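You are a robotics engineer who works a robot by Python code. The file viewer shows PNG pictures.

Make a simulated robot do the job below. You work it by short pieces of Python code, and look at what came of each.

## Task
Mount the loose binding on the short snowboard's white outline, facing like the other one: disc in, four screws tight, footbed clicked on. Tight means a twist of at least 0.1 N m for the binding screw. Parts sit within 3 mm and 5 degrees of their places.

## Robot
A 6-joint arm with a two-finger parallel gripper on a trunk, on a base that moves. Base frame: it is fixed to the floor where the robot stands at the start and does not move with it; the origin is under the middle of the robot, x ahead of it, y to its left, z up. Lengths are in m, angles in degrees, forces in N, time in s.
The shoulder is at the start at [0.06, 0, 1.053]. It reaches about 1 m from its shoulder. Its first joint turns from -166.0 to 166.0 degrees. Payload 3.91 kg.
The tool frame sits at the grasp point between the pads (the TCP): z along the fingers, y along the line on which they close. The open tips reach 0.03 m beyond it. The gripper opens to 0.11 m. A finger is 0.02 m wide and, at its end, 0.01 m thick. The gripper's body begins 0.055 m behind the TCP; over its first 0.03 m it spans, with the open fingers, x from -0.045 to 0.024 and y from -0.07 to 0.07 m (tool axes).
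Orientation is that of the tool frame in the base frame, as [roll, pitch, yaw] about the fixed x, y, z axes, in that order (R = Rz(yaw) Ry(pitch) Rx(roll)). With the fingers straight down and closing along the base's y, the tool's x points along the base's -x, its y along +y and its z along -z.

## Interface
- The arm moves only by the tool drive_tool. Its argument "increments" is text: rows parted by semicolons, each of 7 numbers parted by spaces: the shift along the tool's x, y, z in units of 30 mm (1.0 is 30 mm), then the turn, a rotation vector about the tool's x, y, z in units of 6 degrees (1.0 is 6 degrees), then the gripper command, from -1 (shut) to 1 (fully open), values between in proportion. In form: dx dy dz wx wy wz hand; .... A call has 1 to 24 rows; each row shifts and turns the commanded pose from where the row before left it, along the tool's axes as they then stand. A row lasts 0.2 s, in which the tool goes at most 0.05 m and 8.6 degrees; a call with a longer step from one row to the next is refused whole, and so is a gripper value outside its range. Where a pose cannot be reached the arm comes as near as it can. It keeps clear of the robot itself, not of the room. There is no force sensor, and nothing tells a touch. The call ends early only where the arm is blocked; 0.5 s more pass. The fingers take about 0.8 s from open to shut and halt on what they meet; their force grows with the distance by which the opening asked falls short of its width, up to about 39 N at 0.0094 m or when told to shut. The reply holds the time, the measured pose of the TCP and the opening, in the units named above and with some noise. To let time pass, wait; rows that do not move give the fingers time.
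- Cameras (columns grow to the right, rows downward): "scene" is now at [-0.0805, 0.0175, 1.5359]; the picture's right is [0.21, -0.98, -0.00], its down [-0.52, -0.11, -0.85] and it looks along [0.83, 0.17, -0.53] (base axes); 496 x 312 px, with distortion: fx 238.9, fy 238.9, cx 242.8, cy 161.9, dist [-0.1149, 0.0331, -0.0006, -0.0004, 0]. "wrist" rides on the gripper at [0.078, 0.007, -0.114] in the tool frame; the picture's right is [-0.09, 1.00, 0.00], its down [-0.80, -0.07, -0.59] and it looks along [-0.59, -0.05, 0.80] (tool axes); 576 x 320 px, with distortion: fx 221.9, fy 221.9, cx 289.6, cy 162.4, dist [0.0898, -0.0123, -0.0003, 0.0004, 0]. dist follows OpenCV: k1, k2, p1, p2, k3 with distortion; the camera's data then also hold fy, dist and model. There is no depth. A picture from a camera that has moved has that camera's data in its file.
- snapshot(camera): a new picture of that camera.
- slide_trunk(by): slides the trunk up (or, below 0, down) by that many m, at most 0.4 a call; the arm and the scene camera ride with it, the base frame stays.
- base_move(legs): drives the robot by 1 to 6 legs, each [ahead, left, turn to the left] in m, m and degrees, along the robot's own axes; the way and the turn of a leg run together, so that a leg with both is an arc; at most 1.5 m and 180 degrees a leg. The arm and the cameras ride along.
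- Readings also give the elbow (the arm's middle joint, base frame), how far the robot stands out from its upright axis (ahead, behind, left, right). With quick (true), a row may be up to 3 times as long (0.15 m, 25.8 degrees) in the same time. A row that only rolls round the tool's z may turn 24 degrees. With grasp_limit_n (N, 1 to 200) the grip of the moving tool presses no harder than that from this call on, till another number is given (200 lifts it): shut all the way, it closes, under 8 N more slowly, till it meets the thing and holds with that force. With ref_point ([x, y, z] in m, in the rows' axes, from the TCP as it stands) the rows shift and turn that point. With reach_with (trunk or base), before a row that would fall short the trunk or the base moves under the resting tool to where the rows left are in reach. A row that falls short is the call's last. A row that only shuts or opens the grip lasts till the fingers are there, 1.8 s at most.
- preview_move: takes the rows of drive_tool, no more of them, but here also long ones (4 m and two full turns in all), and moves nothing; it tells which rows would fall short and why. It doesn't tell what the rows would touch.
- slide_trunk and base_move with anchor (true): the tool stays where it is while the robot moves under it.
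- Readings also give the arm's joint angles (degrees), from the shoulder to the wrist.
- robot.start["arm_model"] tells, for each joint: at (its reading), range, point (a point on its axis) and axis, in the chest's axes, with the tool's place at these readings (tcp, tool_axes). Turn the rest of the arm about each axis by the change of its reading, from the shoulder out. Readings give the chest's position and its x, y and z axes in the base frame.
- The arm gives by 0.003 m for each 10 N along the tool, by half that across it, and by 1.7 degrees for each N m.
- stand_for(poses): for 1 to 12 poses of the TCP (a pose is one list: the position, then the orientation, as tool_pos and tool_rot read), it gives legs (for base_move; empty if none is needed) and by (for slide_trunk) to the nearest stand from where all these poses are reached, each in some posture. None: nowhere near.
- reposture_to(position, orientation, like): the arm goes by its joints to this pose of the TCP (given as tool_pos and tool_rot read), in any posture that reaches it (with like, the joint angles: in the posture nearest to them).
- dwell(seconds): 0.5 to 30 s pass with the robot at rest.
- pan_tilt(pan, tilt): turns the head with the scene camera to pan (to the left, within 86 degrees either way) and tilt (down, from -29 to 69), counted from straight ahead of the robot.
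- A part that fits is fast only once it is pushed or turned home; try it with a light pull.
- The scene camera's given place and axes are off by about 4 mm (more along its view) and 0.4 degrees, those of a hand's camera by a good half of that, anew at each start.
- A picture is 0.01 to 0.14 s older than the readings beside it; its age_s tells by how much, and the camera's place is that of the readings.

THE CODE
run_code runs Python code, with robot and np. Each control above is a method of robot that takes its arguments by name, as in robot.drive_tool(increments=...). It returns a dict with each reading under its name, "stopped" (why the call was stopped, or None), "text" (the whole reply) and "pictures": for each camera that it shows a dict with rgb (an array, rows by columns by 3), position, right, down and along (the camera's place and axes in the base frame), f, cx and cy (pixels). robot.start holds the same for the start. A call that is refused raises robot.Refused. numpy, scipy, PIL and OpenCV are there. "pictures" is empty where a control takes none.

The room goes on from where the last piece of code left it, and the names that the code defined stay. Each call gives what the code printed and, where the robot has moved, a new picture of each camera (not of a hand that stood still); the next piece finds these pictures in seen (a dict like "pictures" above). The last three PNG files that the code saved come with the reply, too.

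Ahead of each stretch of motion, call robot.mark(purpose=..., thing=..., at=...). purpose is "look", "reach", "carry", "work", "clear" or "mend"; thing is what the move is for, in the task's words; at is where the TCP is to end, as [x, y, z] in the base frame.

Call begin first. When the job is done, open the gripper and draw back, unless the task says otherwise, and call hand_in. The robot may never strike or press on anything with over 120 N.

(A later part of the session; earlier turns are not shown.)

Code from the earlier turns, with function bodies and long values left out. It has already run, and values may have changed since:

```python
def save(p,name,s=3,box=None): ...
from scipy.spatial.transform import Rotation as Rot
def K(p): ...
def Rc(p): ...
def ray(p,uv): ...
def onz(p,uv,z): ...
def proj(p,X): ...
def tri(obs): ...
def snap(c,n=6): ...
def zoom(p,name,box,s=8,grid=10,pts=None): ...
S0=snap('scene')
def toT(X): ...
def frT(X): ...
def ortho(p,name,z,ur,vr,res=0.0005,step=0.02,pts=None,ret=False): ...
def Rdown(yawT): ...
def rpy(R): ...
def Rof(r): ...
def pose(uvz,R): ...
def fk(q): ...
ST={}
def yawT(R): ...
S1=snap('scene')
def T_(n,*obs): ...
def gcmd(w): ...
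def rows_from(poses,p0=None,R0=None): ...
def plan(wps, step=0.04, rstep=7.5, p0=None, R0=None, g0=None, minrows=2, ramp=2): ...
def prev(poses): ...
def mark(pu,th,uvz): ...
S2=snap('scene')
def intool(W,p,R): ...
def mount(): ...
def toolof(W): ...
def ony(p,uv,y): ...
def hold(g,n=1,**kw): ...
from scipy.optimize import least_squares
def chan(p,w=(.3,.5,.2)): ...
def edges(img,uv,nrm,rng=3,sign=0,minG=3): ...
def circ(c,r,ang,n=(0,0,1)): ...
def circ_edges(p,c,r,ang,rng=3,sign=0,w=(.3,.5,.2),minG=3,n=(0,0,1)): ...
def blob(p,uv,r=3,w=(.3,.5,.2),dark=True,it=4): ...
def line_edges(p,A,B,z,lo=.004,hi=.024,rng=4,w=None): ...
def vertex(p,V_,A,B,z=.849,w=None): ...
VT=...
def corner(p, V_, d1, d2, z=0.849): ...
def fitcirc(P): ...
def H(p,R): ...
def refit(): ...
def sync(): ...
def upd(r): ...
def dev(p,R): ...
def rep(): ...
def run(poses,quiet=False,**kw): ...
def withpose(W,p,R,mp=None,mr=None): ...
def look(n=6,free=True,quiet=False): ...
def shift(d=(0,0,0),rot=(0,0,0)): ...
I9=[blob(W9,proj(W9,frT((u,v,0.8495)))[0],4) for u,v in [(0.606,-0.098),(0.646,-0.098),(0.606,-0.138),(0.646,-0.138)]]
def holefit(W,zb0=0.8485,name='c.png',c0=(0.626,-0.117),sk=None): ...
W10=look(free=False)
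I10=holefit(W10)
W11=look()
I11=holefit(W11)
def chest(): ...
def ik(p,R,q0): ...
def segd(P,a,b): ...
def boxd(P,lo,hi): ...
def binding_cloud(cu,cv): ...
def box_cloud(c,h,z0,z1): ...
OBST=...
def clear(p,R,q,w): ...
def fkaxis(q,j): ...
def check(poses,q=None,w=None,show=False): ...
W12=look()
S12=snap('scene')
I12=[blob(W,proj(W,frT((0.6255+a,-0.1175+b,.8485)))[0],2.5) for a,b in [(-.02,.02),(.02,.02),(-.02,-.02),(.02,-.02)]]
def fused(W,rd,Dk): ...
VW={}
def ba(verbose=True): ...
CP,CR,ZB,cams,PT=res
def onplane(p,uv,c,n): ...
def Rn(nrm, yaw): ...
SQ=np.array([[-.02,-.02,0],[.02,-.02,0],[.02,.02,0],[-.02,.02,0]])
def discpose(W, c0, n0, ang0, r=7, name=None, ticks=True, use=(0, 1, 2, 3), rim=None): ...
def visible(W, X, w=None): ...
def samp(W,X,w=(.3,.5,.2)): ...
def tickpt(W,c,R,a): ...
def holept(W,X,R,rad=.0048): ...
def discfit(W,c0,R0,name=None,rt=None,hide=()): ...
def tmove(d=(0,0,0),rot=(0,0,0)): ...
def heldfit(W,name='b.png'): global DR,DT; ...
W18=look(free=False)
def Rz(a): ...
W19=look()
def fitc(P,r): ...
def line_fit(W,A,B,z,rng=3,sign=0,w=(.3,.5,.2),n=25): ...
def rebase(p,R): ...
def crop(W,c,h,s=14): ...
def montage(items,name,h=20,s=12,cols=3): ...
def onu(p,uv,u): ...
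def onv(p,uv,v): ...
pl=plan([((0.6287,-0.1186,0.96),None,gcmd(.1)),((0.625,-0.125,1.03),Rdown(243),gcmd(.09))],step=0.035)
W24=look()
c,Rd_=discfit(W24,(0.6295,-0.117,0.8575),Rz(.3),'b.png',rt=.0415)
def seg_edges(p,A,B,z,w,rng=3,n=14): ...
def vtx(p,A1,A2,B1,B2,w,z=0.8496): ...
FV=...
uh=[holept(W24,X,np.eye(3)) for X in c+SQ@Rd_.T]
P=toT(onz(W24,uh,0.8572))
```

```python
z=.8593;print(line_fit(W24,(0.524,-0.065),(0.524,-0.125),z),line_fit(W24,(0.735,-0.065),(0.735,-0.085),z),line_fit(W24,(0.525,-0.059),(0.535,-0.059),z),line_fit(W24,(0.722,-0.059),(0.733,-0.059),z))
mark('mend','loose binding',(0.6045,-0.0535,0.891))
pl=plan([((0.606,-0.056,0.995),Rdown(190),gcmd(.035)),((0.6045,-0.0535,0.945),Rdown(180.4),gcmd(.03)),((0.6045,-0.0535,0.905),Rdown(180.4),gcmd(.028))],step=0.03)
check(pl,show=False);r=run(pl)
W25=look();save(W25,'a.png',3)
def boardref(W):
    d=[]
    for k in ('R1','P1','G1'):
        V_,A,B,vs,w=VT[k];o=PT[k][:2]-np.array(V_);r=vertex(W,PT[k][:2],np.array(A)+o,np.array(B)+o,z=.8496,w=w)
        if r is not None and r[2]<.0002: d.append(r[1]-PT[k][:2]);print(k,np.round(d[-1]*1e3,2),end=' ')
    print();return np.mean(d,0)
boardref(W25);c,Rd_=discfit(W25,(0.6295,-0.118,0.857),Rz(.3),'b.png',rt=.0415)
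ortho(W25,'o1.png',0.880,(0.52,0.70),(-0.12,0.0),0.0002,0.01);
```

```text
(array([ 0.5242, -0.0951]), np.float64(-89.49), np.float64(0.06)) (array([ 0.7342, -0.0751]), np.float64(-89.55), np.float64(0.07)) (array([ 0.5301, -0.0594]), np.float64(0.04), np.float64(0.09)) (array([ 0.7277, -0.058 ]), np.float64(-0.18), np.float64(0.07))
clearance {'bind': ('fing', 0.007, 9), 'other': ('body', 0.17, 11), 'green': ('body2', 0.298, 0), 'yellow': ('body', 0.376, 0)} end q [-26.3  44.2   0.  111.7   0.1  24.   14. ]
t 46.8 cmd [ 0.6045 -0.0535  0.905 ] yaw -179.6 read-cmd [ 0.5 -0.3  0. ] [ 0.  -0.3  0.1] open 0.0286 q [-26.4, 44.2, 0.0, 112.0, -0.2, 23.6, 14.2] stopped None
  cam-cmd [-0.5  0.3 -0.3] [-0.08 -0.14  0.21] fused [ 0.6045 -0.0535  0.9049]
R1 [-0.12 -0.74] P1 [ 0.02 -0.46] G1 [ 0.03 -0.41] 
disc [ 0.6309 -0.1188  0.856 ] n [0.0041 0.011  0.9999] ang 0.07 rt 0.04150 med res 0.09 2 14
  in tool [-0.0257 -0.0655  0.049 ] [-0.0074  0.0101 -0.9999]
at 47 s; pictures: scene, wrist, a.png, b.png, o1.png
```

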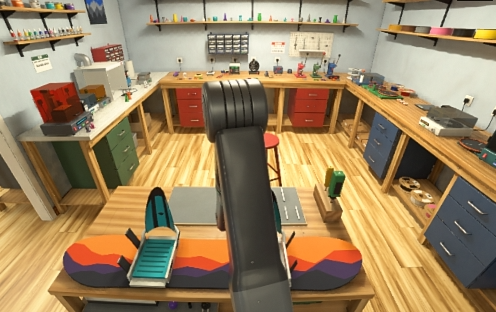

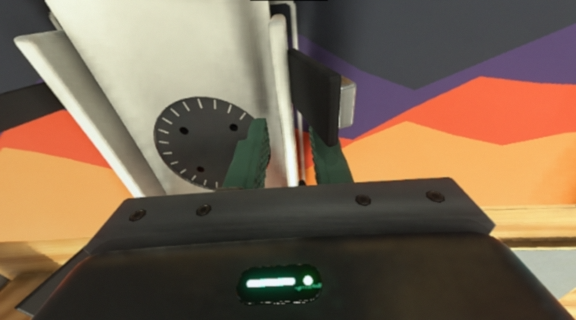

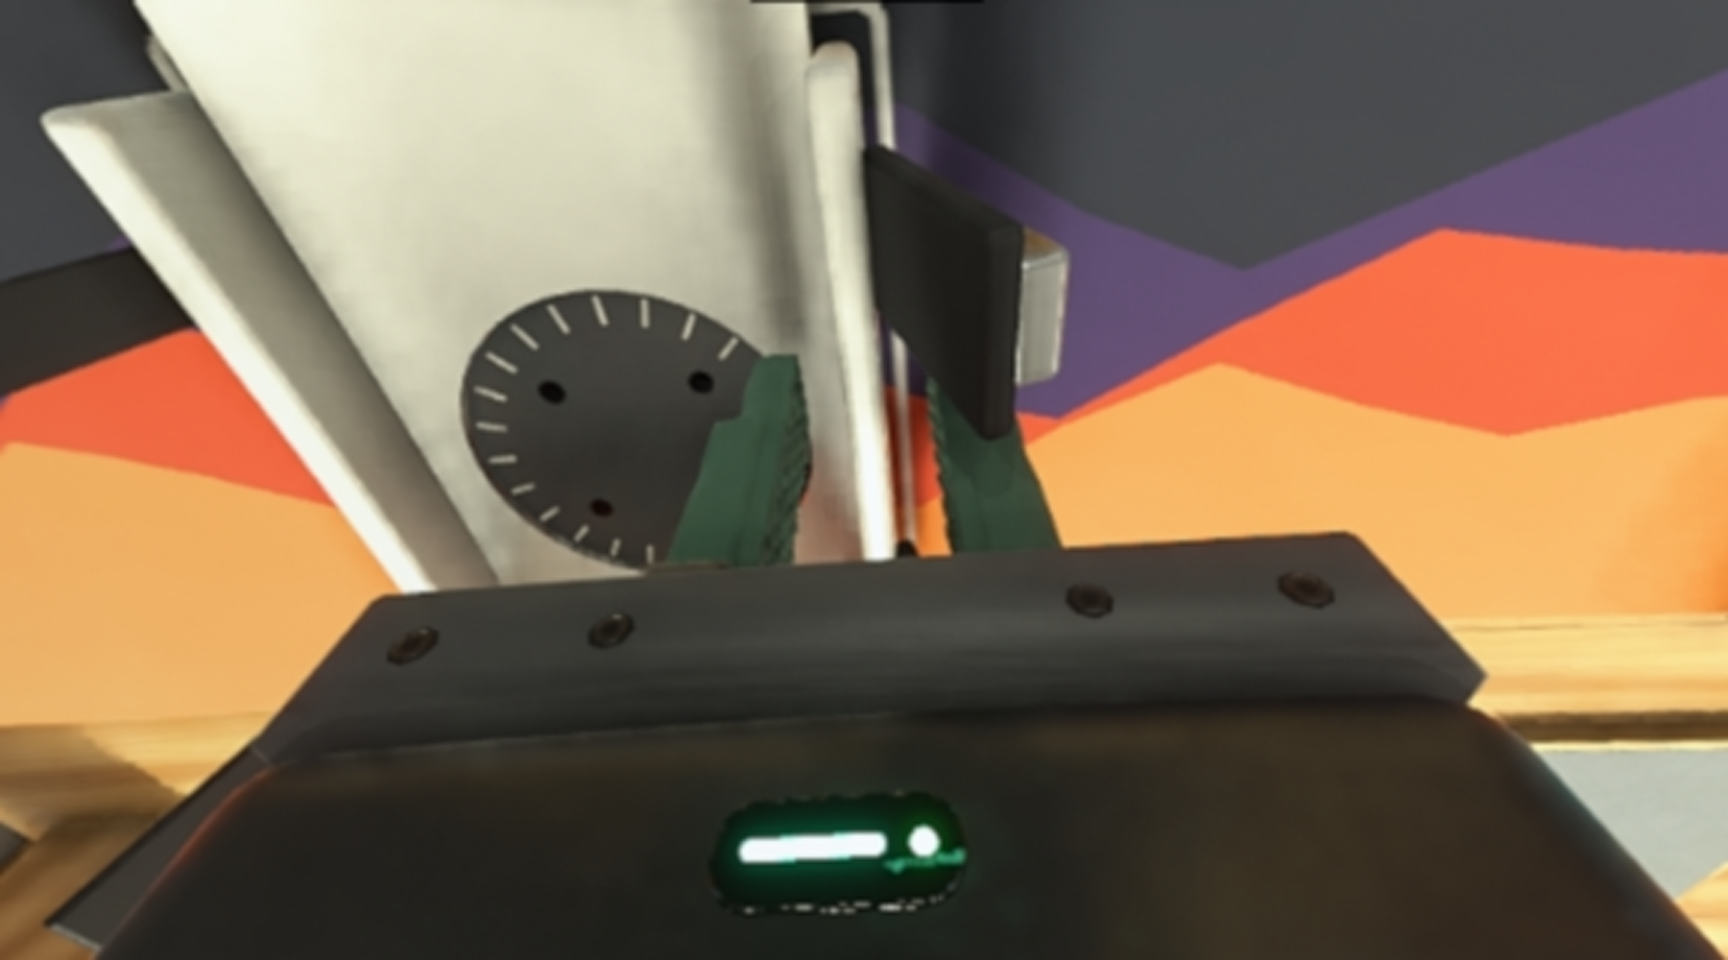

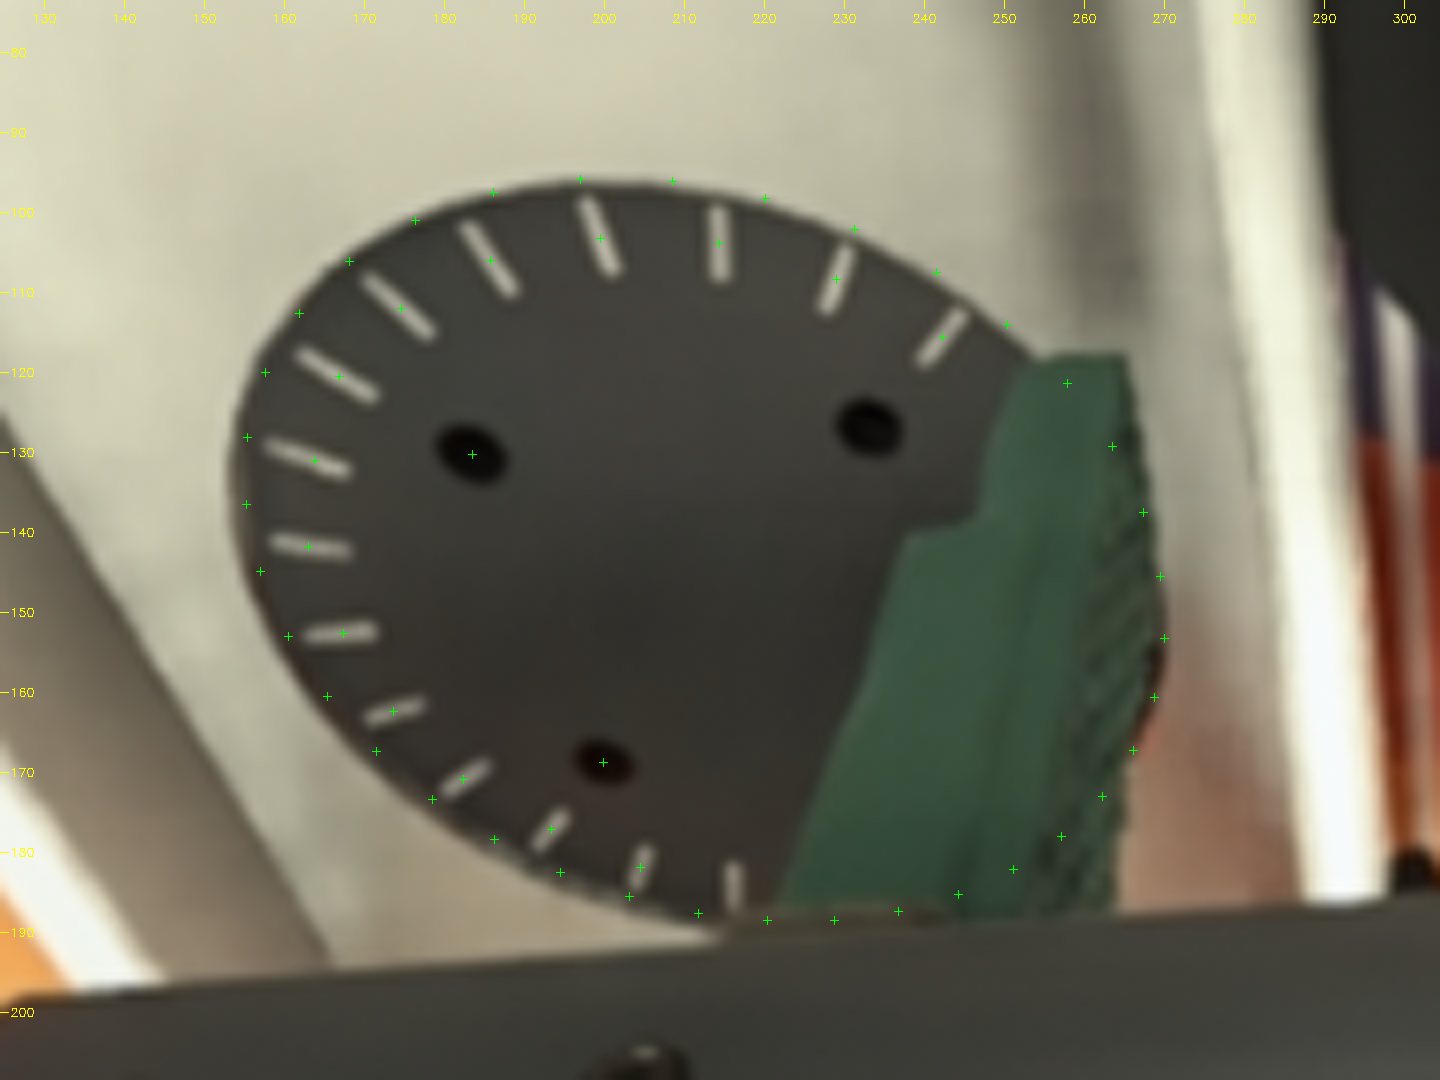

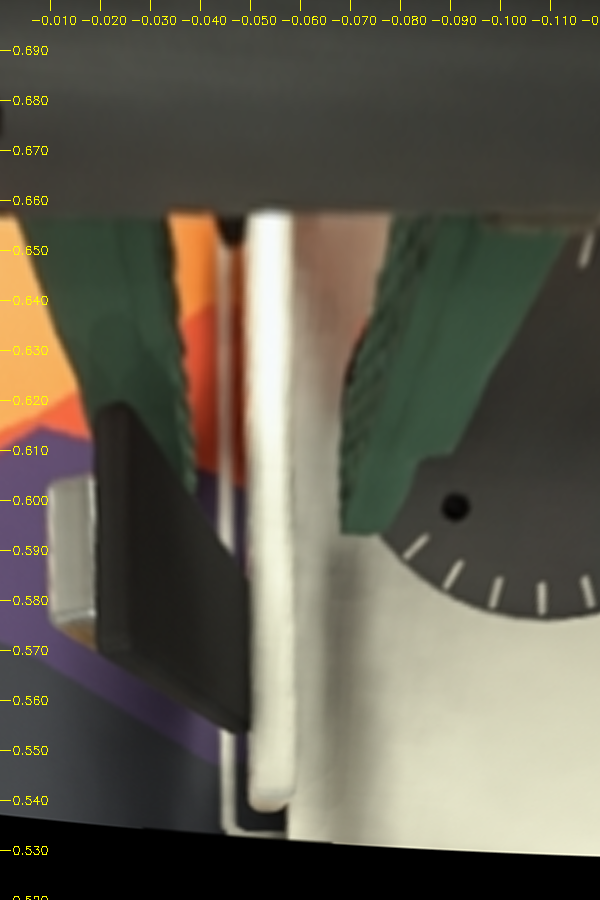

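```python
pl=plan([(*shift((0,-0.0003,-0.0135)),gcmd(.024))],step=0.008)
pl+=[(pl[-1][0],pl[-1][1],-1.0)]
p1=pl[-1][0]+frT((-0.0003,0.0016,0));pl+=[((pl[-1][0]+p1)/2,pl[-1][1],-1.0),(p1,pl[-1][1],-1.0)]
r=run(pl)
IC=np.mean([PT['I%d'%i] for i in range(4)],0)
def discz(W,c0,R0,z=0.8570):
    an=np.radians(np.r_[0:360:15]);U_=np.c_[np.cos(an),np.sin(an),0*an]*.0415;c=np.array([c0[0],c0[1],z]);a=np.degrees(np.arctan2(R0[1,0],R0[0,0]))
    for it in range(3):
        R=Rz(a);mh=visible(W,c+SQ@R.T);mt=visible(W,c+U_@R.T)
        uv=np.array([holept(W,X,R) for X in c+SQ[mh]@R.T]+[tickpt(W,c,R,x) for x in an[mt]]);M=np.r_[SQ[mh],U_[mt]];ok=~np.isnan(uv[:,0]);P=toT(onz(W,uv[ok],z));M=M[ok]
        s=least_squares(lambda x:((np.r_[x[:2],z]+M@Rz(x[2]).T*x[3])-P)[:,:2].ravel()*1e3,[c[0],c[1],a,1],loss='cauchy',f_scale=.2);c=np.r_[s.x[:2],z];a=s.x[2]
    return c,a,s.x[3]
def discoff(W):
    d=boardref(W);c,a,sc=discz(W,(0.63,-0.1175),Rz(.2));print('disc',c,'ang %.2f scale %.4f'%(a,sc),'off inserts mm',(c[:2]-d-IC[:2])*1e3)
W26=look(free=False);discoff(W25);discoff(W26)
```

```text
t 48.8 cmd [ 0.6042 -0.0522  0.8915] yaw -179.6 read-cmd [-0.5 -0.5  0.1] [ 0.   0.  -0.1] open 0.0085 q [-26.5, 46.4, 0.0, 111.8, -0.1, 21.8, 14.5] stopped None
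  cam-cmd [-0.9 -0.  -0.6] [-0.07  0.03  0.03] fused [ 0.6035 -0.0525  0.8913]
R1 [-0.12 -0.74] P1 [ 0.02 -0.46] G1 [ 0.03 -0.41] 
disc [ 0.6304 -0.1184  0.857 ] ang 0.20 scale 0.9969 off inserts mm [ 0.6871 -1.6845]
R1 [-0.98  0.12] P1 [-0.95  0.5 ] G1 [-0.99  0.64] 
disc [ 0.629  -0.1168  0.857 ] ang -0.07 scale 0.9970 off inserts mm [ 0.1687 -1.0606]
at 49 s; pictures: scene, wrist
```

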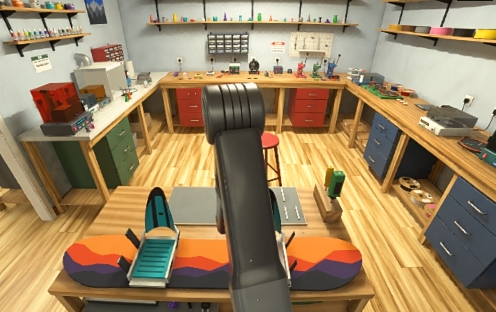

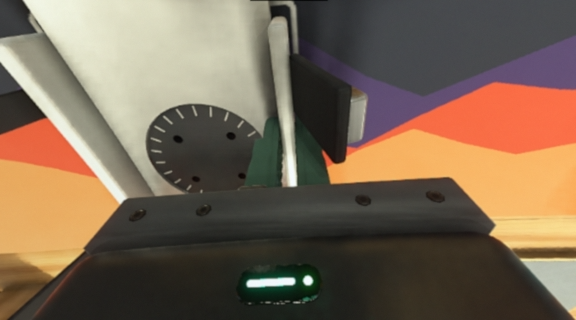

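```python
BL=[((0.6507,0.125),(0.635,0.083),(0,1,0)),((0.635,0.083),(0.6196,0.0417),(0,1,0)),((0.6507,0.125),(0.645,0.166),(0,1,0)),
((0.5896,0.083),(0.611,0.0417),(1,0,0)),((0.5896,0.083),(0.597,0.125),(1,0,0)),
((0.5948,0.042),(0.579,0.083),(0,0,1)),((0.5948,0.042),(0.577,0.0),(0,0,1)),((0.579,0.083),(0.564,0.125),(0,0,1)),
((0.6556,-0.207),(0.634,-0.249),(0,1,0)),((0.634,-0.249),(0.619,-0.29),(0,1,0)),((0.619,-0.29),(0.645,-0.332),(0,1,0))]
def bvis(W,X):
    ok=visible(W,X);o=toT(W['position']);Cl=OBST['bind']
    for i,x in enumerate(X):
        if ok[i]: ok[i]=segd(Cl,o,x).min()>0.009
        if ok[i]:
            s=(0.88-x[2])/(o[2]-x[2]);y=x+(o-x)*np.linspace(0,s,6)[:,None]
            ok[i]=not np.any((np.abs(y[:,0]-.63)<.11)&(np.abs(y[:,1]+.117)<.075))
    return ok
def edgepts(W,A,B,w,z=.8496,rng=3):
    A=np.r_[A,z];B=np.r_[B,z];X=A+np.linspace(.1,.9,16)[:,None]*(B-A);X=X[bvis(W,X)]
    if len(X)<4: return np.zeros((0,2))
    uv=proj(W,frT(X));t=proj(W,frT(X+(B-A)*.02))-uv;t/=np.linalg.norm(t,axis=1,keepdims=True);nr=np.c_[t[:,1],-t[:,0]]
    e,g=edges(chan(W,w),uv,nr,rng,0,3);return e[~np.isnan(e[:,0])]
def mklines(views):
    out=[]
    for A,B,w in BL:
        P=[toT(onz(W,e,.8496)).reshape(-1,3)[:,:2] for W in views for e in [edgepts(W,A,B,w)] if len(e)>3]
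        if not P: continue
        P=np.vstack(P)
        for it in range(2):
            c=P.mean(0);vt=np.linalg.svd(P-c)[2];res=(P-c)@vt[1];P=P[np.abs(res)<max(2.5*res.std(),.0002)]
        A=np.array(A);B=np.array(B);out.append((c+((A-c)@vt[0])*vt[0],c+((B-c)@vt[0])*vt[0],w,c,vt[1]));print(len(P),round(res.std()*1e3,2),end='; ')
    print();return out
def relocate(W,lines,quiet=False):
    Es=[(edgepts(W,A,B,w),c,n) for A,B,w,c,n in lines];Es=[e for e in Es if len(e[0])>3]
    def mk(x): return withpose(W,W['tp']+frT(x[:3]*1e-3),Rot.from_rotvec(frT(np.radians(x[3:]))).as_matrix()@W['tR'])
    def f(x):
        Q=mk(x);return np.r_[np.concatenate([(toT(onz(Q,e,.8496))[:,:2]-c)@n/.00025 for e,c,n in Es]),x[:3]/.8,x[3:]/.1]
    s=least_squares(f,np.zeros(6),loss='soft_l1')
    if not quiet: print('reloc',np.round(s.x,2),'lines',len(Es),'rms',round(np.std(s.fun[:-6])*.25,2))
    return mk(s.x)
for i in VW: VW[i]['open']={0:.11,1:.11,2:.11,3:.05,4:.036,11:.024,12:.08,13:.108}.get(i,.009)
REF=[withpose(VW[i],VW[i]['tp'],VW[i]['tR']) for i in (9,8,12)]
LN=mklines(REF)
for W,I in((VW[9],I9),(W10,I10),(W11,[I11[0],I11[3]]),(VW[12],I12)):
    Q=relocate(withpose(W,W['tp'],W['tR']),LN);print(' inserts',toT(onz(Q,I,.8496)).mean(0))
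for W in (W24,W25,W26):
    Q=relocate(W,LN);print(' disc',discz(Q,(0.63,-0.1175),Rz(.2)))
```

```text
48 0.11; 47 0.1; 43 0.21; 48 0.15; 47 0.08; 48 0.14; 20 0.09; 39 0.15; 20 0.06; 41 0.26; 16 0.07; 
reloc [ 0.09 -0.2  -0.09 -0.02 -0.    0.01] lines 9 rms 0.1
 inserts [ 0.6292 -0.1165  0.8496]
reloc [ 1.04 -0.12 -0.   -0.09  0.02  0.05] lines 9 rms 0.11
 inserts [ 0.6292 -0.1165  0.8496]
reloc [ 0.02  0.22  0.16 -0.01 -0.01  0.04] lines 9 rms 0.1
 inserts [ 0.6291 -0.1166  0.8496]
reloc [ 0.02  0.33 -0.08 -0.06  0.01  0.  ] lines 11 rms 0.11
 inserts [ 0.6293 -0.1163  0.8496]
reloc [-0.09  0.04  0.01  0.01  0.    0.04] lines 1 rms 0.1
 disc (array([ 0.6295, -0.1185,  0.857 ]), np.float64(0.2133307077946053), np.float64(0.9990820981197172))
reloc [-0.47 -0.04 -0.19 -0.05  0.03 -0.02] lines 10 rms 0.12
 disc (array([ 0.6298, -0.1184,  0.857 ]), np.float64(0.19026423827225886), np.float64(0.9961522348689807))
reloc [ 0.48 -1.22  0.23 -0.03  0.    0.07] lines 10 rms 0.11
 disc (array([ 0.6297, -0.1181,  0.857 ]), np.float64(0.005086509157437191), np.float64(0.9990275236917981))
at 49 s; pictures: none, as the robot has not moved
```

```python
IC=np.array([0.6292,-0.1165,0.8496])
r=run(plan([(*shift((-0.0004,0.0016,0),(0,0,0.1)),-1)],step=0.002))
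W27=look(free=False);Q=relocate(W27,LN);c,a,sc=discz(Q,(0.63,-0.1175),Rz(.2));print(toT(Q['tp']),c,a,sc,(c-IC)*1e3)
```

```text
t 49.6 cmd [ 0.6038 -0.0506  0.8915] yaw -179.5 read-cmd [ 1.9 -0.6  1.1] [-0.1 -0.  -0.2] open 0.0085 q [-26.8, 46.4, 0.0, 111.8, -0.1, 21.7, 14.8] stopped None
  cam-cmd [ 0.4 -0.7 -0.2] [-0.02  0.02 -0.09] fused [ 0.605  -0.0513  0.892 ]
reloc [-1.15 -0.37 -0.53 -0.05  0.02 -0.04] lines 10 rms 0.1
[ 0.6038 -0.0516  0.8914] [ 0.6292 -0.116   0.857 ] -0.0718294976608644 0.9955050690201845 [0.0185 0.5077 7.4   ]
at 50 s; pictures: scene, wrist
```

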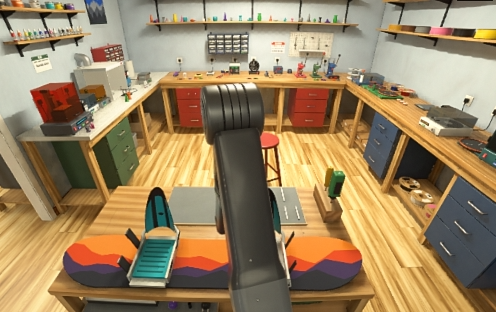

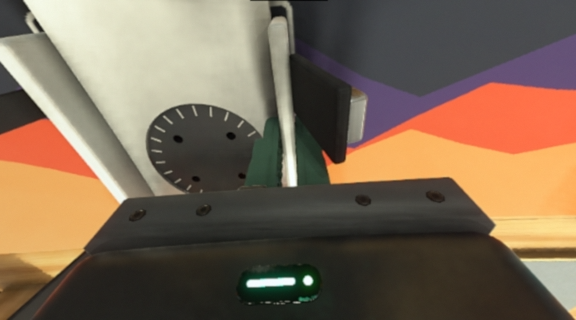

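```python
mark('clear','loose binding',(0.606,-0.056,1.0))
pl=[(ST['p'].copy(),ST['R'].copy(),gcmd(.026))]+plan([((0.604,-0.0515,0.96),None,gcmd(.026)),((0.606,-0.056,1.0),None,gcmd(.035))],step=0.035,g0=gcmd(.026))
check(pl);r=run(pl)
W28=look();Q=relocate(W28,LN);c,a,sc=discz(Q,(0.63,-0.1175),Rz(.2),.8565);print(toT(Q['tp']),c,a,sc,(c-IC)*1e3)
zoom(W28,'a.png',(170,20,290,130),10,10,proj(Q,frT(IC+SQ+[0,0,.007])))
for n,a,b in [('green hole',(VW[12],(72.5,193)),(VW[2],(124,122.5))),('yellow hole',(VW[12],(93.5,223.3)),(VW[2],(139.6,169))),('yellow top',(VW[12],(29,297)),(VW[2],(79,238))),('stand',(VW[12],(84.5,169)),(VW[2],(145,87.5))),('stand2',(VW[12],(32,165.3)),(VW[2],(81,77))),('pad low L',(VW[12],(40,213)),(VW[2],(98,131))),('pad low R',(VW[12],(19,211.5)),(VW[2],(72,127))),('knob',(VW[12],(68,209)),(VW[2],(124,137.5)))]: T_(n,a,b)
print(onu(VW[2],[(10,161.3),(47,165),(98,131),(72,127)],0.866))
```

```text
clearance {'bind': ('fing', 0.006, 0), 'other': ('body', 0.167, 0), 'green': ('body', 0.349, 5), 'yellow': ('body', 0.419, 5)} end q [-25.8  30.2   0.  109.8   0.1  40.   13.4]
t 52.0 cmd [ 0.606 -0.056  1.   ] yaw -179.5 read-cmd [-0.1 -1.  -0.7] [-0.1 -0.  -0.2] open 0.0346 q [-25.8, 30.3, 0.0, 109.8, -0.1, 39.8, 13.8] stopped None
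  cam-cmd [ 0.6 -0.  -0.4] [-0.07 -0.09 -0.11] fused [ 0.6061 -0.0563  0.9996]
reloc [ 0.34 -0.3  -0.15 -0.09  0.02  0.03] lines 11 rms 0.11
[ 0.6065 -0.0566  0.9995] [ 0.6292 -0.1153  0.8565] -0.09635581842785446 1.001295431376179 [0.0208 1.2101 6.9   ]
green hole [ 0.8801 -0.4138  0.9117] [-0.15 -0.06  0.16  0.1 ]
yellow hole [ 0.9676 -0.4154  0.9068] [ 0.11  0.06 -0.12 -0.09]
yellow top [ 0.9691 -0.4137  1.0343] [-0.08 -0.04  0.09  0.07]
stand [ 0.824  -0.3764  0.9108] [-0.19 -0.08  0.2   0.15]
stand2 [ 0.8261 -0.4469  0.9097] [-0.16 -0.04  0.17  0.1 ]
pad low L [ 0.8576 -0.4011  0.9729] [-0.08 -0.02  0.09  0.05]
pad low R [ 0.8577 -0.4262  0.9719] [ 0.08  0.02 -0.09 -0.05]
knob [ 0.8819 -0.3972  0.9442] [ 0.15  0.06 -0.16 -0.11]
[[ 0.866  -0.4381  1.0272]
 [ 0.866  -0.4112  1.0267]
 [ 0.866  -0.411   0.9608]
 [ 0.866  -0.4369  0.9602]]
at 52 s; pictures: scene, wrist, a.png
```

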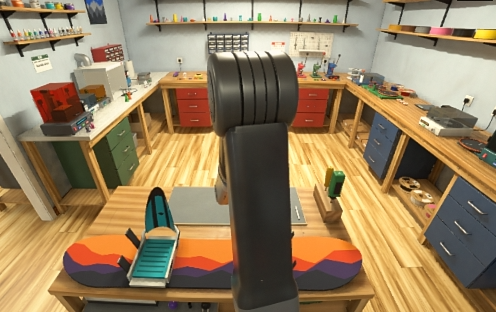

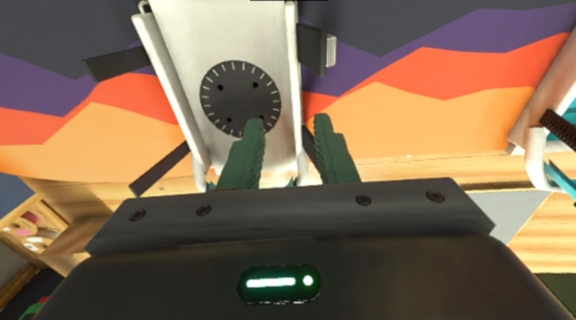

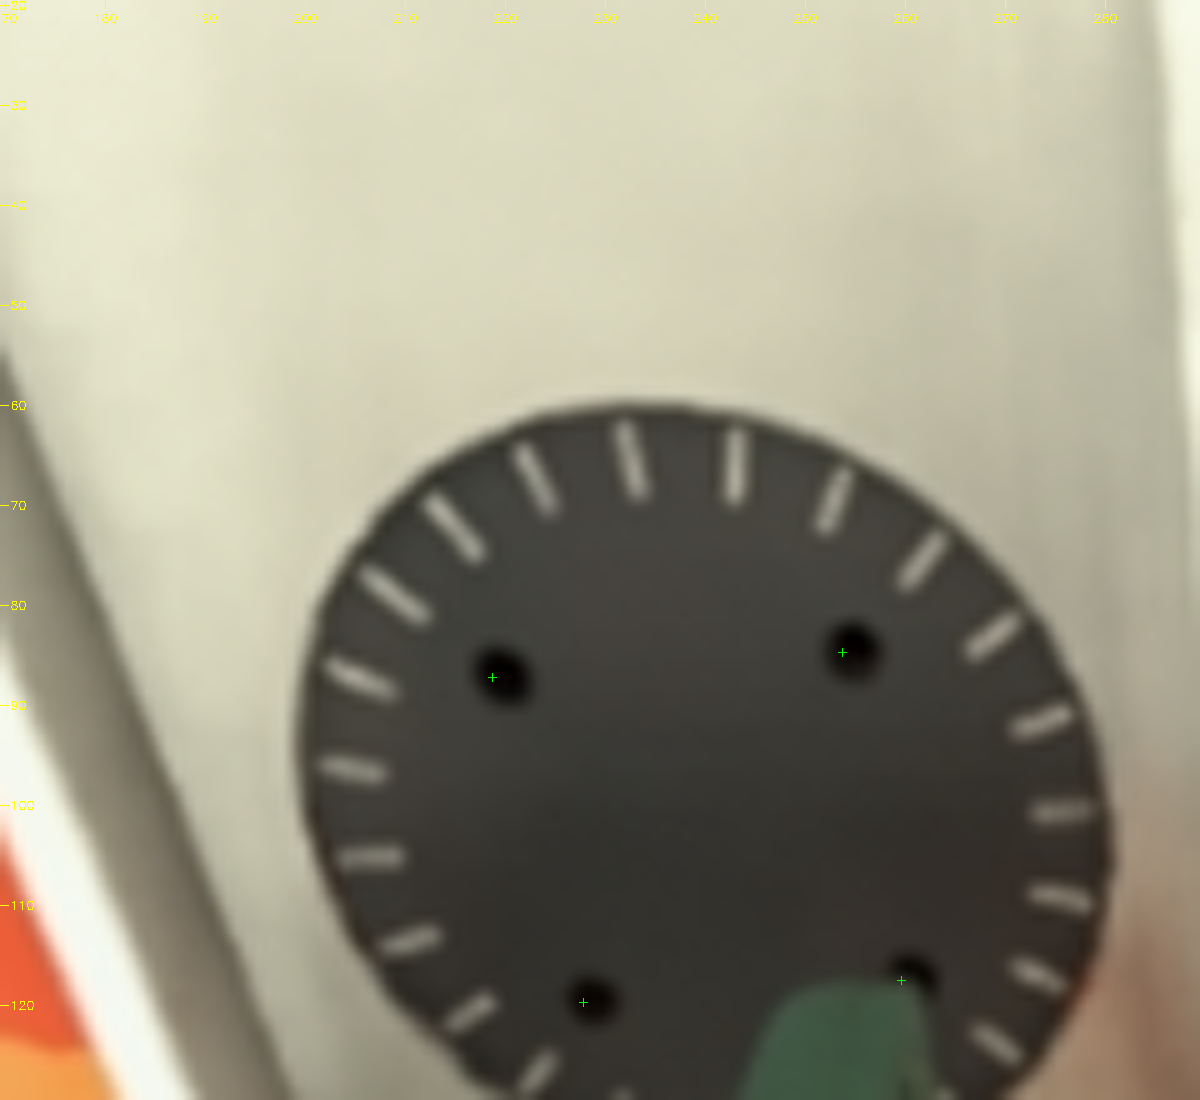

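```python
mark('mend','loose binding',(0.6038,-0.0521,0.892))
pl=plan([((0.604,-0.0521,0.95),None,gcmd(.028)),((0.6038,-0.0521,0.8925),None,gcmd(.024))],step=0.03)
check(pl);r=run(pl)
W29=look();Q=relocate(W29,LN);c,a,sc=discz(Q,(0.63,-0.116),Rz(0),.8565);print(toT(Q['tp']),c,a,sc,(c-IC)*1e3)
def railc(Q): 
    a=line_fit(Q,(0.585,-0.0465),(0.65,-0.0465),0.879,4,0,(0,.5,.5));b=line_fit(Q,(0.585,-0.056),(0.65,-0.056),0.879,4,0,(0,.5,.5));return a,b
print(railc(Q))
ortho(Q,'o1.png',0.880,(0.52,0.70),(-0.12,0.0),0.0002,0.01,pts=[toT(Q['tp'])]);
```

```text
clearance {'bind': ('fing', 0.006, 2), 'other': ('body', 0.168, 3), 'green': ('body', 0.35, 0), 'yellow': ('body', 0.42, 0)} end q [-26.5  46.2   0.  111.7   0.1  22.1  14. ]
t 53.5 cmd [ 0.6038 -0.0521  0.8925] yaw -179.5 read-cmd [ 1.  -0.8 -0.7] [ 0.1 -0.1 -0.1] open 0.0238 q [-26.4, 46.3, 0.0, 111.8, 0.2, 21.7, 14.0] stopped None
  cam-cmd [ 0.8 -1.3 -0.5] [ 0.1  -0.09 -0.03] fused [ 0.6044 -0.0528  0.8921]
reloc [-0.05 -0.32 -0.63 -0.07  0.03  0.  ] lines 10 rms 0.1
[ 0.6043 -0.0531  0.8915] [ 0.6296 -0.1154  0.8565] -0.03975068473021347 1.0028089940739495 [0.4331 1.0724 6.9   ]
((array([ 0.6198, -0.0465]), np.float64(0.74), np.float64(0.79)), (array([ 0.6164, -0.0543]), np.float64(-0.01), np.float64(0.49)))
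at 53 s; pictures: scene, wrist, o1.png
```

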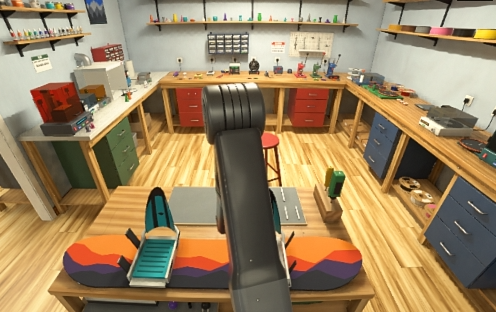

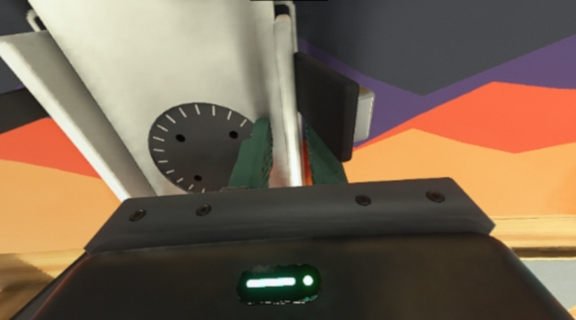

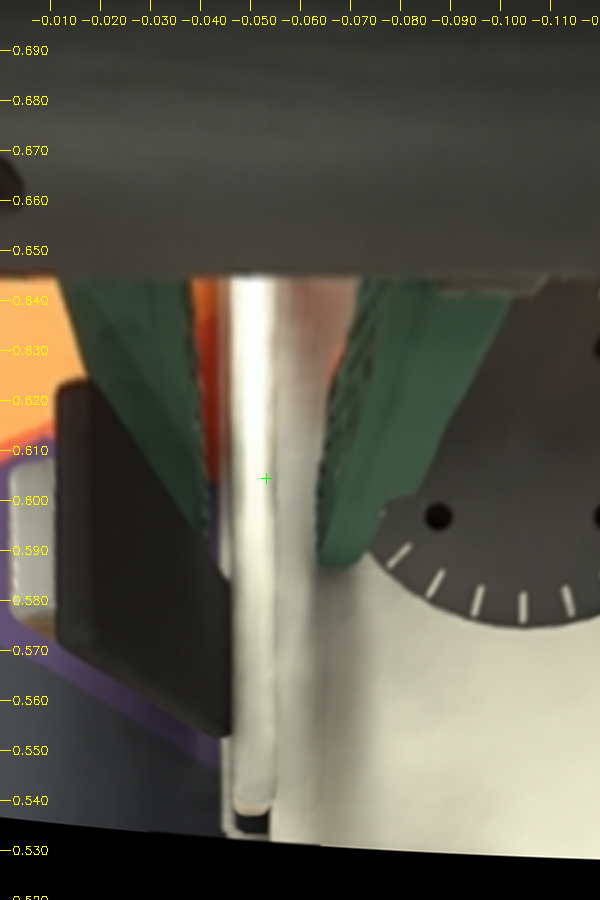

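```python
r=run([(ST['p'].copy(),ST['R'].copy(),gcmd(.0122))])
W30=look(free=False);Q=relocate(W30,LN);c,a,sc=discz(Q,(0.63,-0.116),Rz(0),.8565);print(toT(Q['tp']),c,a,sc,(c-IC)*1e3)
```

```text
t 54.0 cmd [ 0.6038 -0.0521  0.8925] yaw -179.5 read-cmd [ 0.9 -0.4 -0.2] [ 0.1  0.  -0.1] open 0.0117 q [-26.4, 46.2, 0.0, 111.8, 0.2, 21.9, 14.1] stopped None
  cam-cmd [ 0.7 -0.9 -0. ] [ 0.08 -0.04 -0.03] fused [ 0.6046 -0.0528  0.8924]
reloc [-0.36 -0.13 -0.12 -0.04  0.02  0.02] lines 10 rms 0.11
[ 0.6042 -0.0529  0.8923] [ 0.6297 -0.1159  0.8565] 0.06674120125576825 1.0009477201423518 [0.5473 0.5905 6.9   ]
at 54 s; pictures: scene, wrist
```

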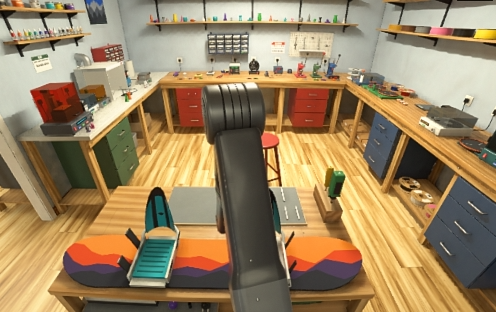

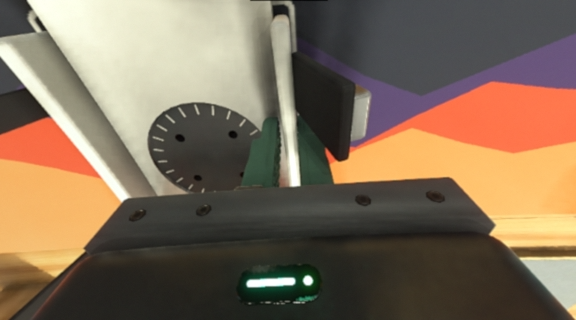

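```python
r=run([(ST['p'].copy(),ST['R'].copy(),gcmd(.0108))])
W31=look(free=False);Q=relocate(W31,LN);c,a,sc=discz(Q,(0.63,-0.116),Rz(0),.8565);print(toT(Q['tp']),c,a,sc,(c-IC)*1e3)
```

```text
t 55.2 cmd [ 0.6038 -0.0521  0.8925] yaw -179.5 read-cmd [ 0.7 -0.5 -0.8] [-0.   0.2 -0.1] open 0.0104 q [-26.4, 46.4, 0.0, 111.7, 0.1, 22.1, 14.1] stopped None
  cam-cmd [ 0.2 -1.4  0.2] [-0.12  0.19 -0.01] fused [ 0.6042 -0.053   0.8922]
reloc [-0.17  0.02  0.02  0.04  0.01 -0.01] lines 10 rms 0.1
[ 0.604  -0.053   0.8922] [ 0.6297 -0.1166  0.8565] 0.20409496811095346 1.000370853671655 [ 0.5444 -0.0738  6.9   ]
at 55 s; pictures: scene, wrist
```

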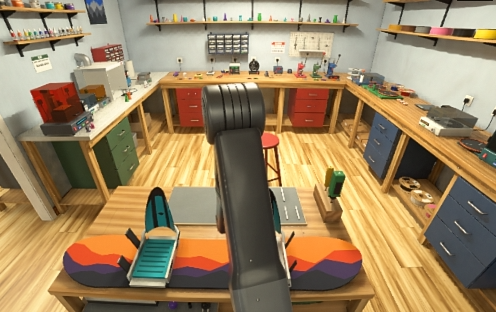

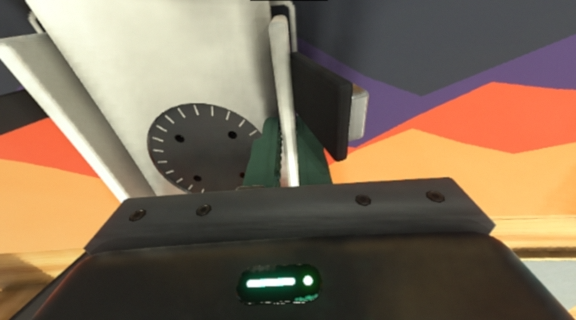

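```python
OBST['green']=box_cloud((.881,-.418),.022,.9,1.07);OBST['yellow']=box_cloud((.972,-.418),.016,.9,1.035)
mark('clear','loose binding',(0.606,-0.058,1.0))
pl=[(ST['p'].copy(),ST['R'].copy(),gcmd(.026))]+plan([((0.604,-0.0525,0.96),None,gcmd(.026)),((0.606,-0.058,1.0),None,gcmd(.03))],step=0.04,g0=gcmd(.026),ramp=1)
r=run(pl,quiet=True)
W32=look();Q=relocate(W32,LN);c,a,sc=discz(Q,(0.63,-0.116),Rz(0),.8565);print(toT(Q['tp']),c,a,sc,(c-IC)*1e3)
mark('reach','power driver',(0.881,-0.418,1.02))
pl=plan([((0.63,-0.16,1.09),Rdown(195),gcmd(.05)),((0.79,-0.35,1.16),Rdown(232),gcmd(.08))],step=0.045)
check(pl);r=run(pl)
W33=look();S33=snap('scene');save(W33,'a.png',3)
```

```text
cam-cmd [-0.5  0.   0.2] [ 0.06 -0.13 -0.08] fused [ 0.6058 -0.0581  0.9999]
reloc [ 0.39 -0.26 -0.52 -0.11  0.02  0.01] lines 11 rms 0.1
[ 0.6062 -0.0584  0.9993] [ 0.6295 -0.1161  0.8565] 0.24759807662919955 1.004719032340391 [0.2762 0.4271 6.9   ]
clearance {'bind': ('fing', 0.055, 0), 'other': ('body', 0.222, 0), 'green': ('fing', 0.066, 9), 'yellow': ('fing', 0.152, 9)} end q [  7.9  44.1   0.   53.2   0.1  82.7 -71.8]
t 60.6 cmd [ 0.79 -0.35  1.16] yaw -128.0 read-cmd [-0.8 -0.7 -0.2] [ 0.02 -0.14 -0.  ] open 0.0802 q [7.9, 43.7, 0.0, 53.9, 0.1, 82.3, -71.8] stopped None
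  cam-cmd [-0.7 -1.8 -0.6] [ 0.2  -0.09 -0.01] fused [ 0.7895 -0.3508  1.1597]
at 61 s; pictures: scene, wrist, a.png
```

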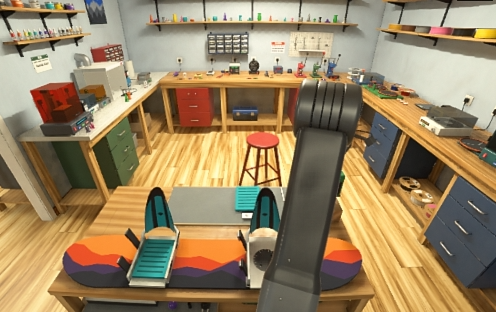

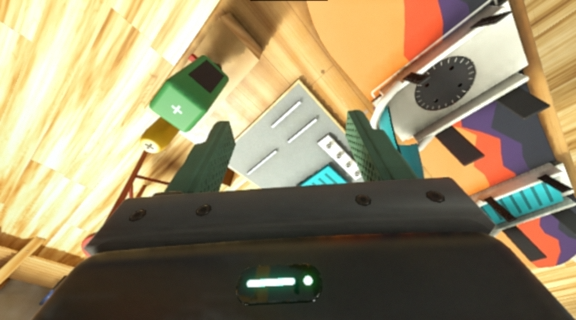

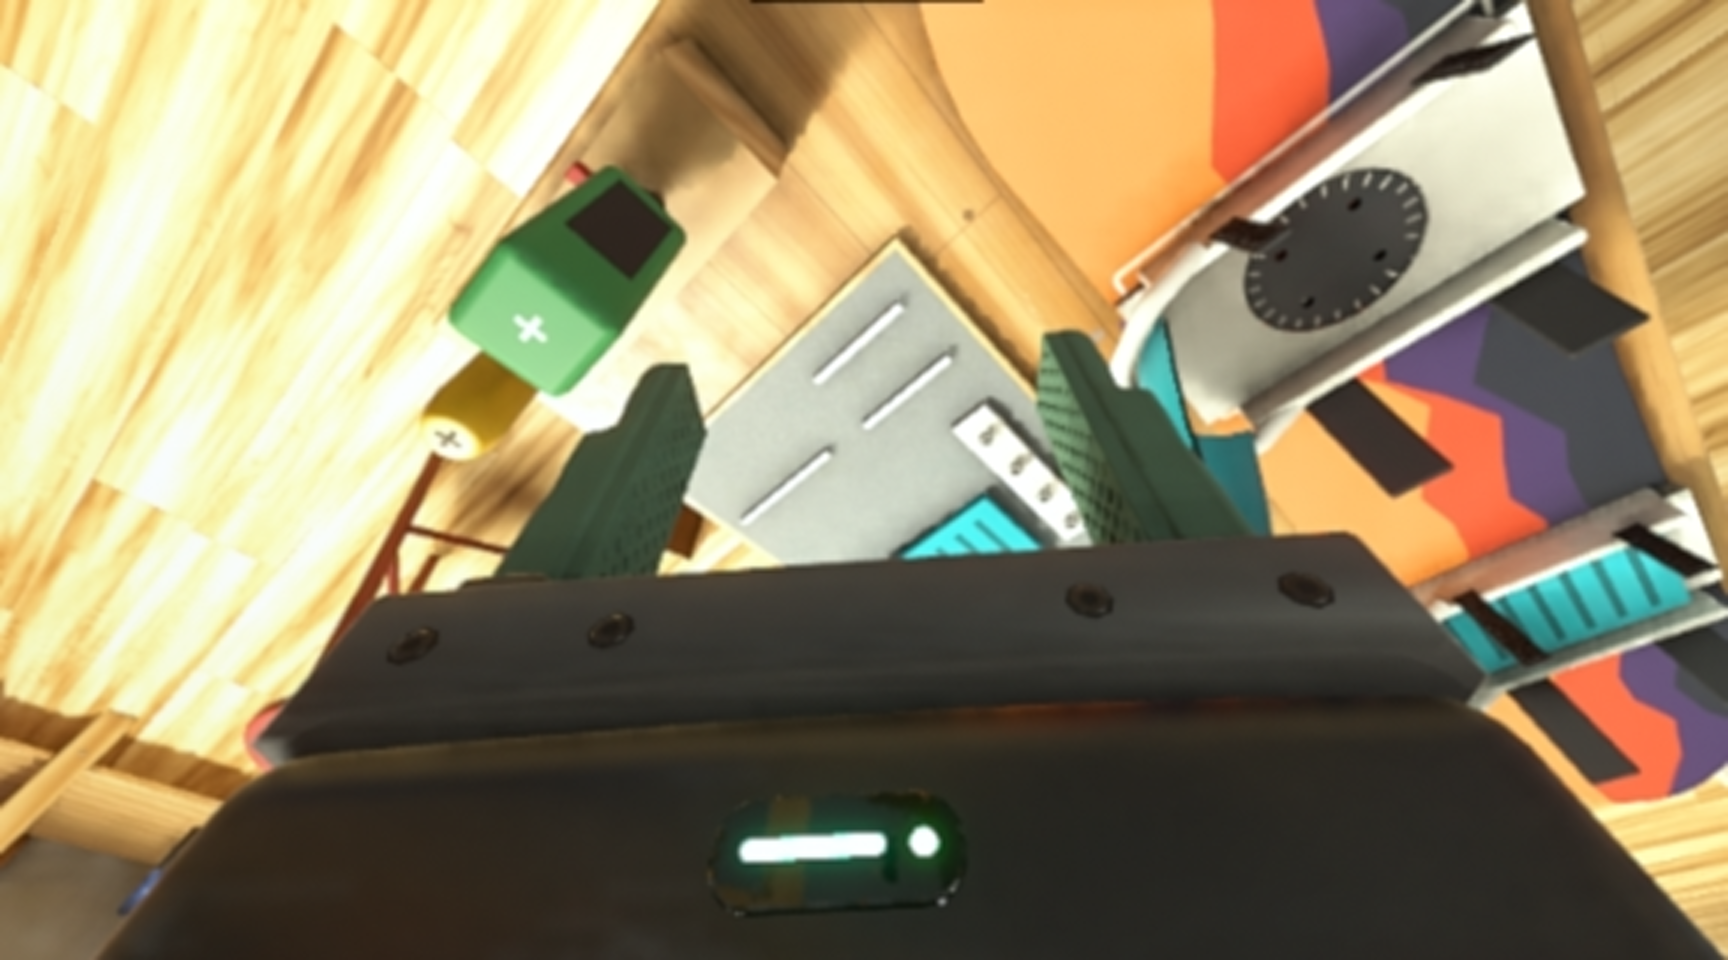

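```python
zoom(W33,'a.png',(135,40,255,160),11,10)
top=T_('top cross',(W33,blob(W33,(176.5,109.5),7,(1,0,1),False)),(VW[2],(6,207)),(S2,(342.3,158.5)))
T_('top cross',(W33,blob(W33,(176.5,109.5),7,(1,0,1),False)),(VW[2],(6,207)))
T_('pad UL',(W33,(210,92)),(VW[2],(47,165)));T_('pad UR',(W33,(188.5,74.5)),(VW[2],(10,161.3)))
T_('pad LL',(W33,(224,75.5)),(VW[2],(98,131)),(VW[12],(40,213)));T_('pad LR',(W33,(205.5,59)),(VW[2],(72,127)),(VW[12],(19,211.5)))
T_('red end',(W33,(190,56)),(VW[12],(32,204.5)))
T_('stand',(W33,(259,57)),(VW[12],(84.5,169)),(VW[2],(145,87.5)))
T_('yellow',(W33,(149,146)),(VW[12],(29,297)),(VW[2],(79,238)))
ortho(W33,'o1.png',1.068,(0.83,0.93),(-0.465,-0.365),0.0001,0.01);
```

```text
top cross [ 0.8788 -0.4166  1.0641] [-1.97 -2.59 -1.69 -2.75 -1.08 -0.69]
top cross [ 0.8788 -0.4138  1.0662] [-0.11  0.37 -0.15 -0.44]
pad UL [ 0.8568 -0.4014  1.0354] [-0.2   0.6  -0.32 -0.72]
pad UR [ 0.8565 -0.4258  1.0368] [-0.05  0.16 -0.1  -0.19]
pad LL [ 0.8567 -0.4005  0.9734] [-0.16  0.48  0.07 -0.33 -0.3  -0.12]
pad LR [ 0.8582 -0.427   0.9712] [-0.02  0.37 -0.34 -0.11  0.05 -0.2 ]
red end [ 0.8805 -0.4456  0.9415] [ 0.08 -1.17  0.71  0.74]
stand [ 0.8244 -0.3788  0.9082] [-0.33  1.98 -0.58 -1.07 -0.78 -0.61]
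yellow [ 0.9668 -0.4119  1.0355] [-0.04 -0.14 -0.27  0.18  0.39 -0.06]
at 61 s; pictures: a.png, o1.png
```

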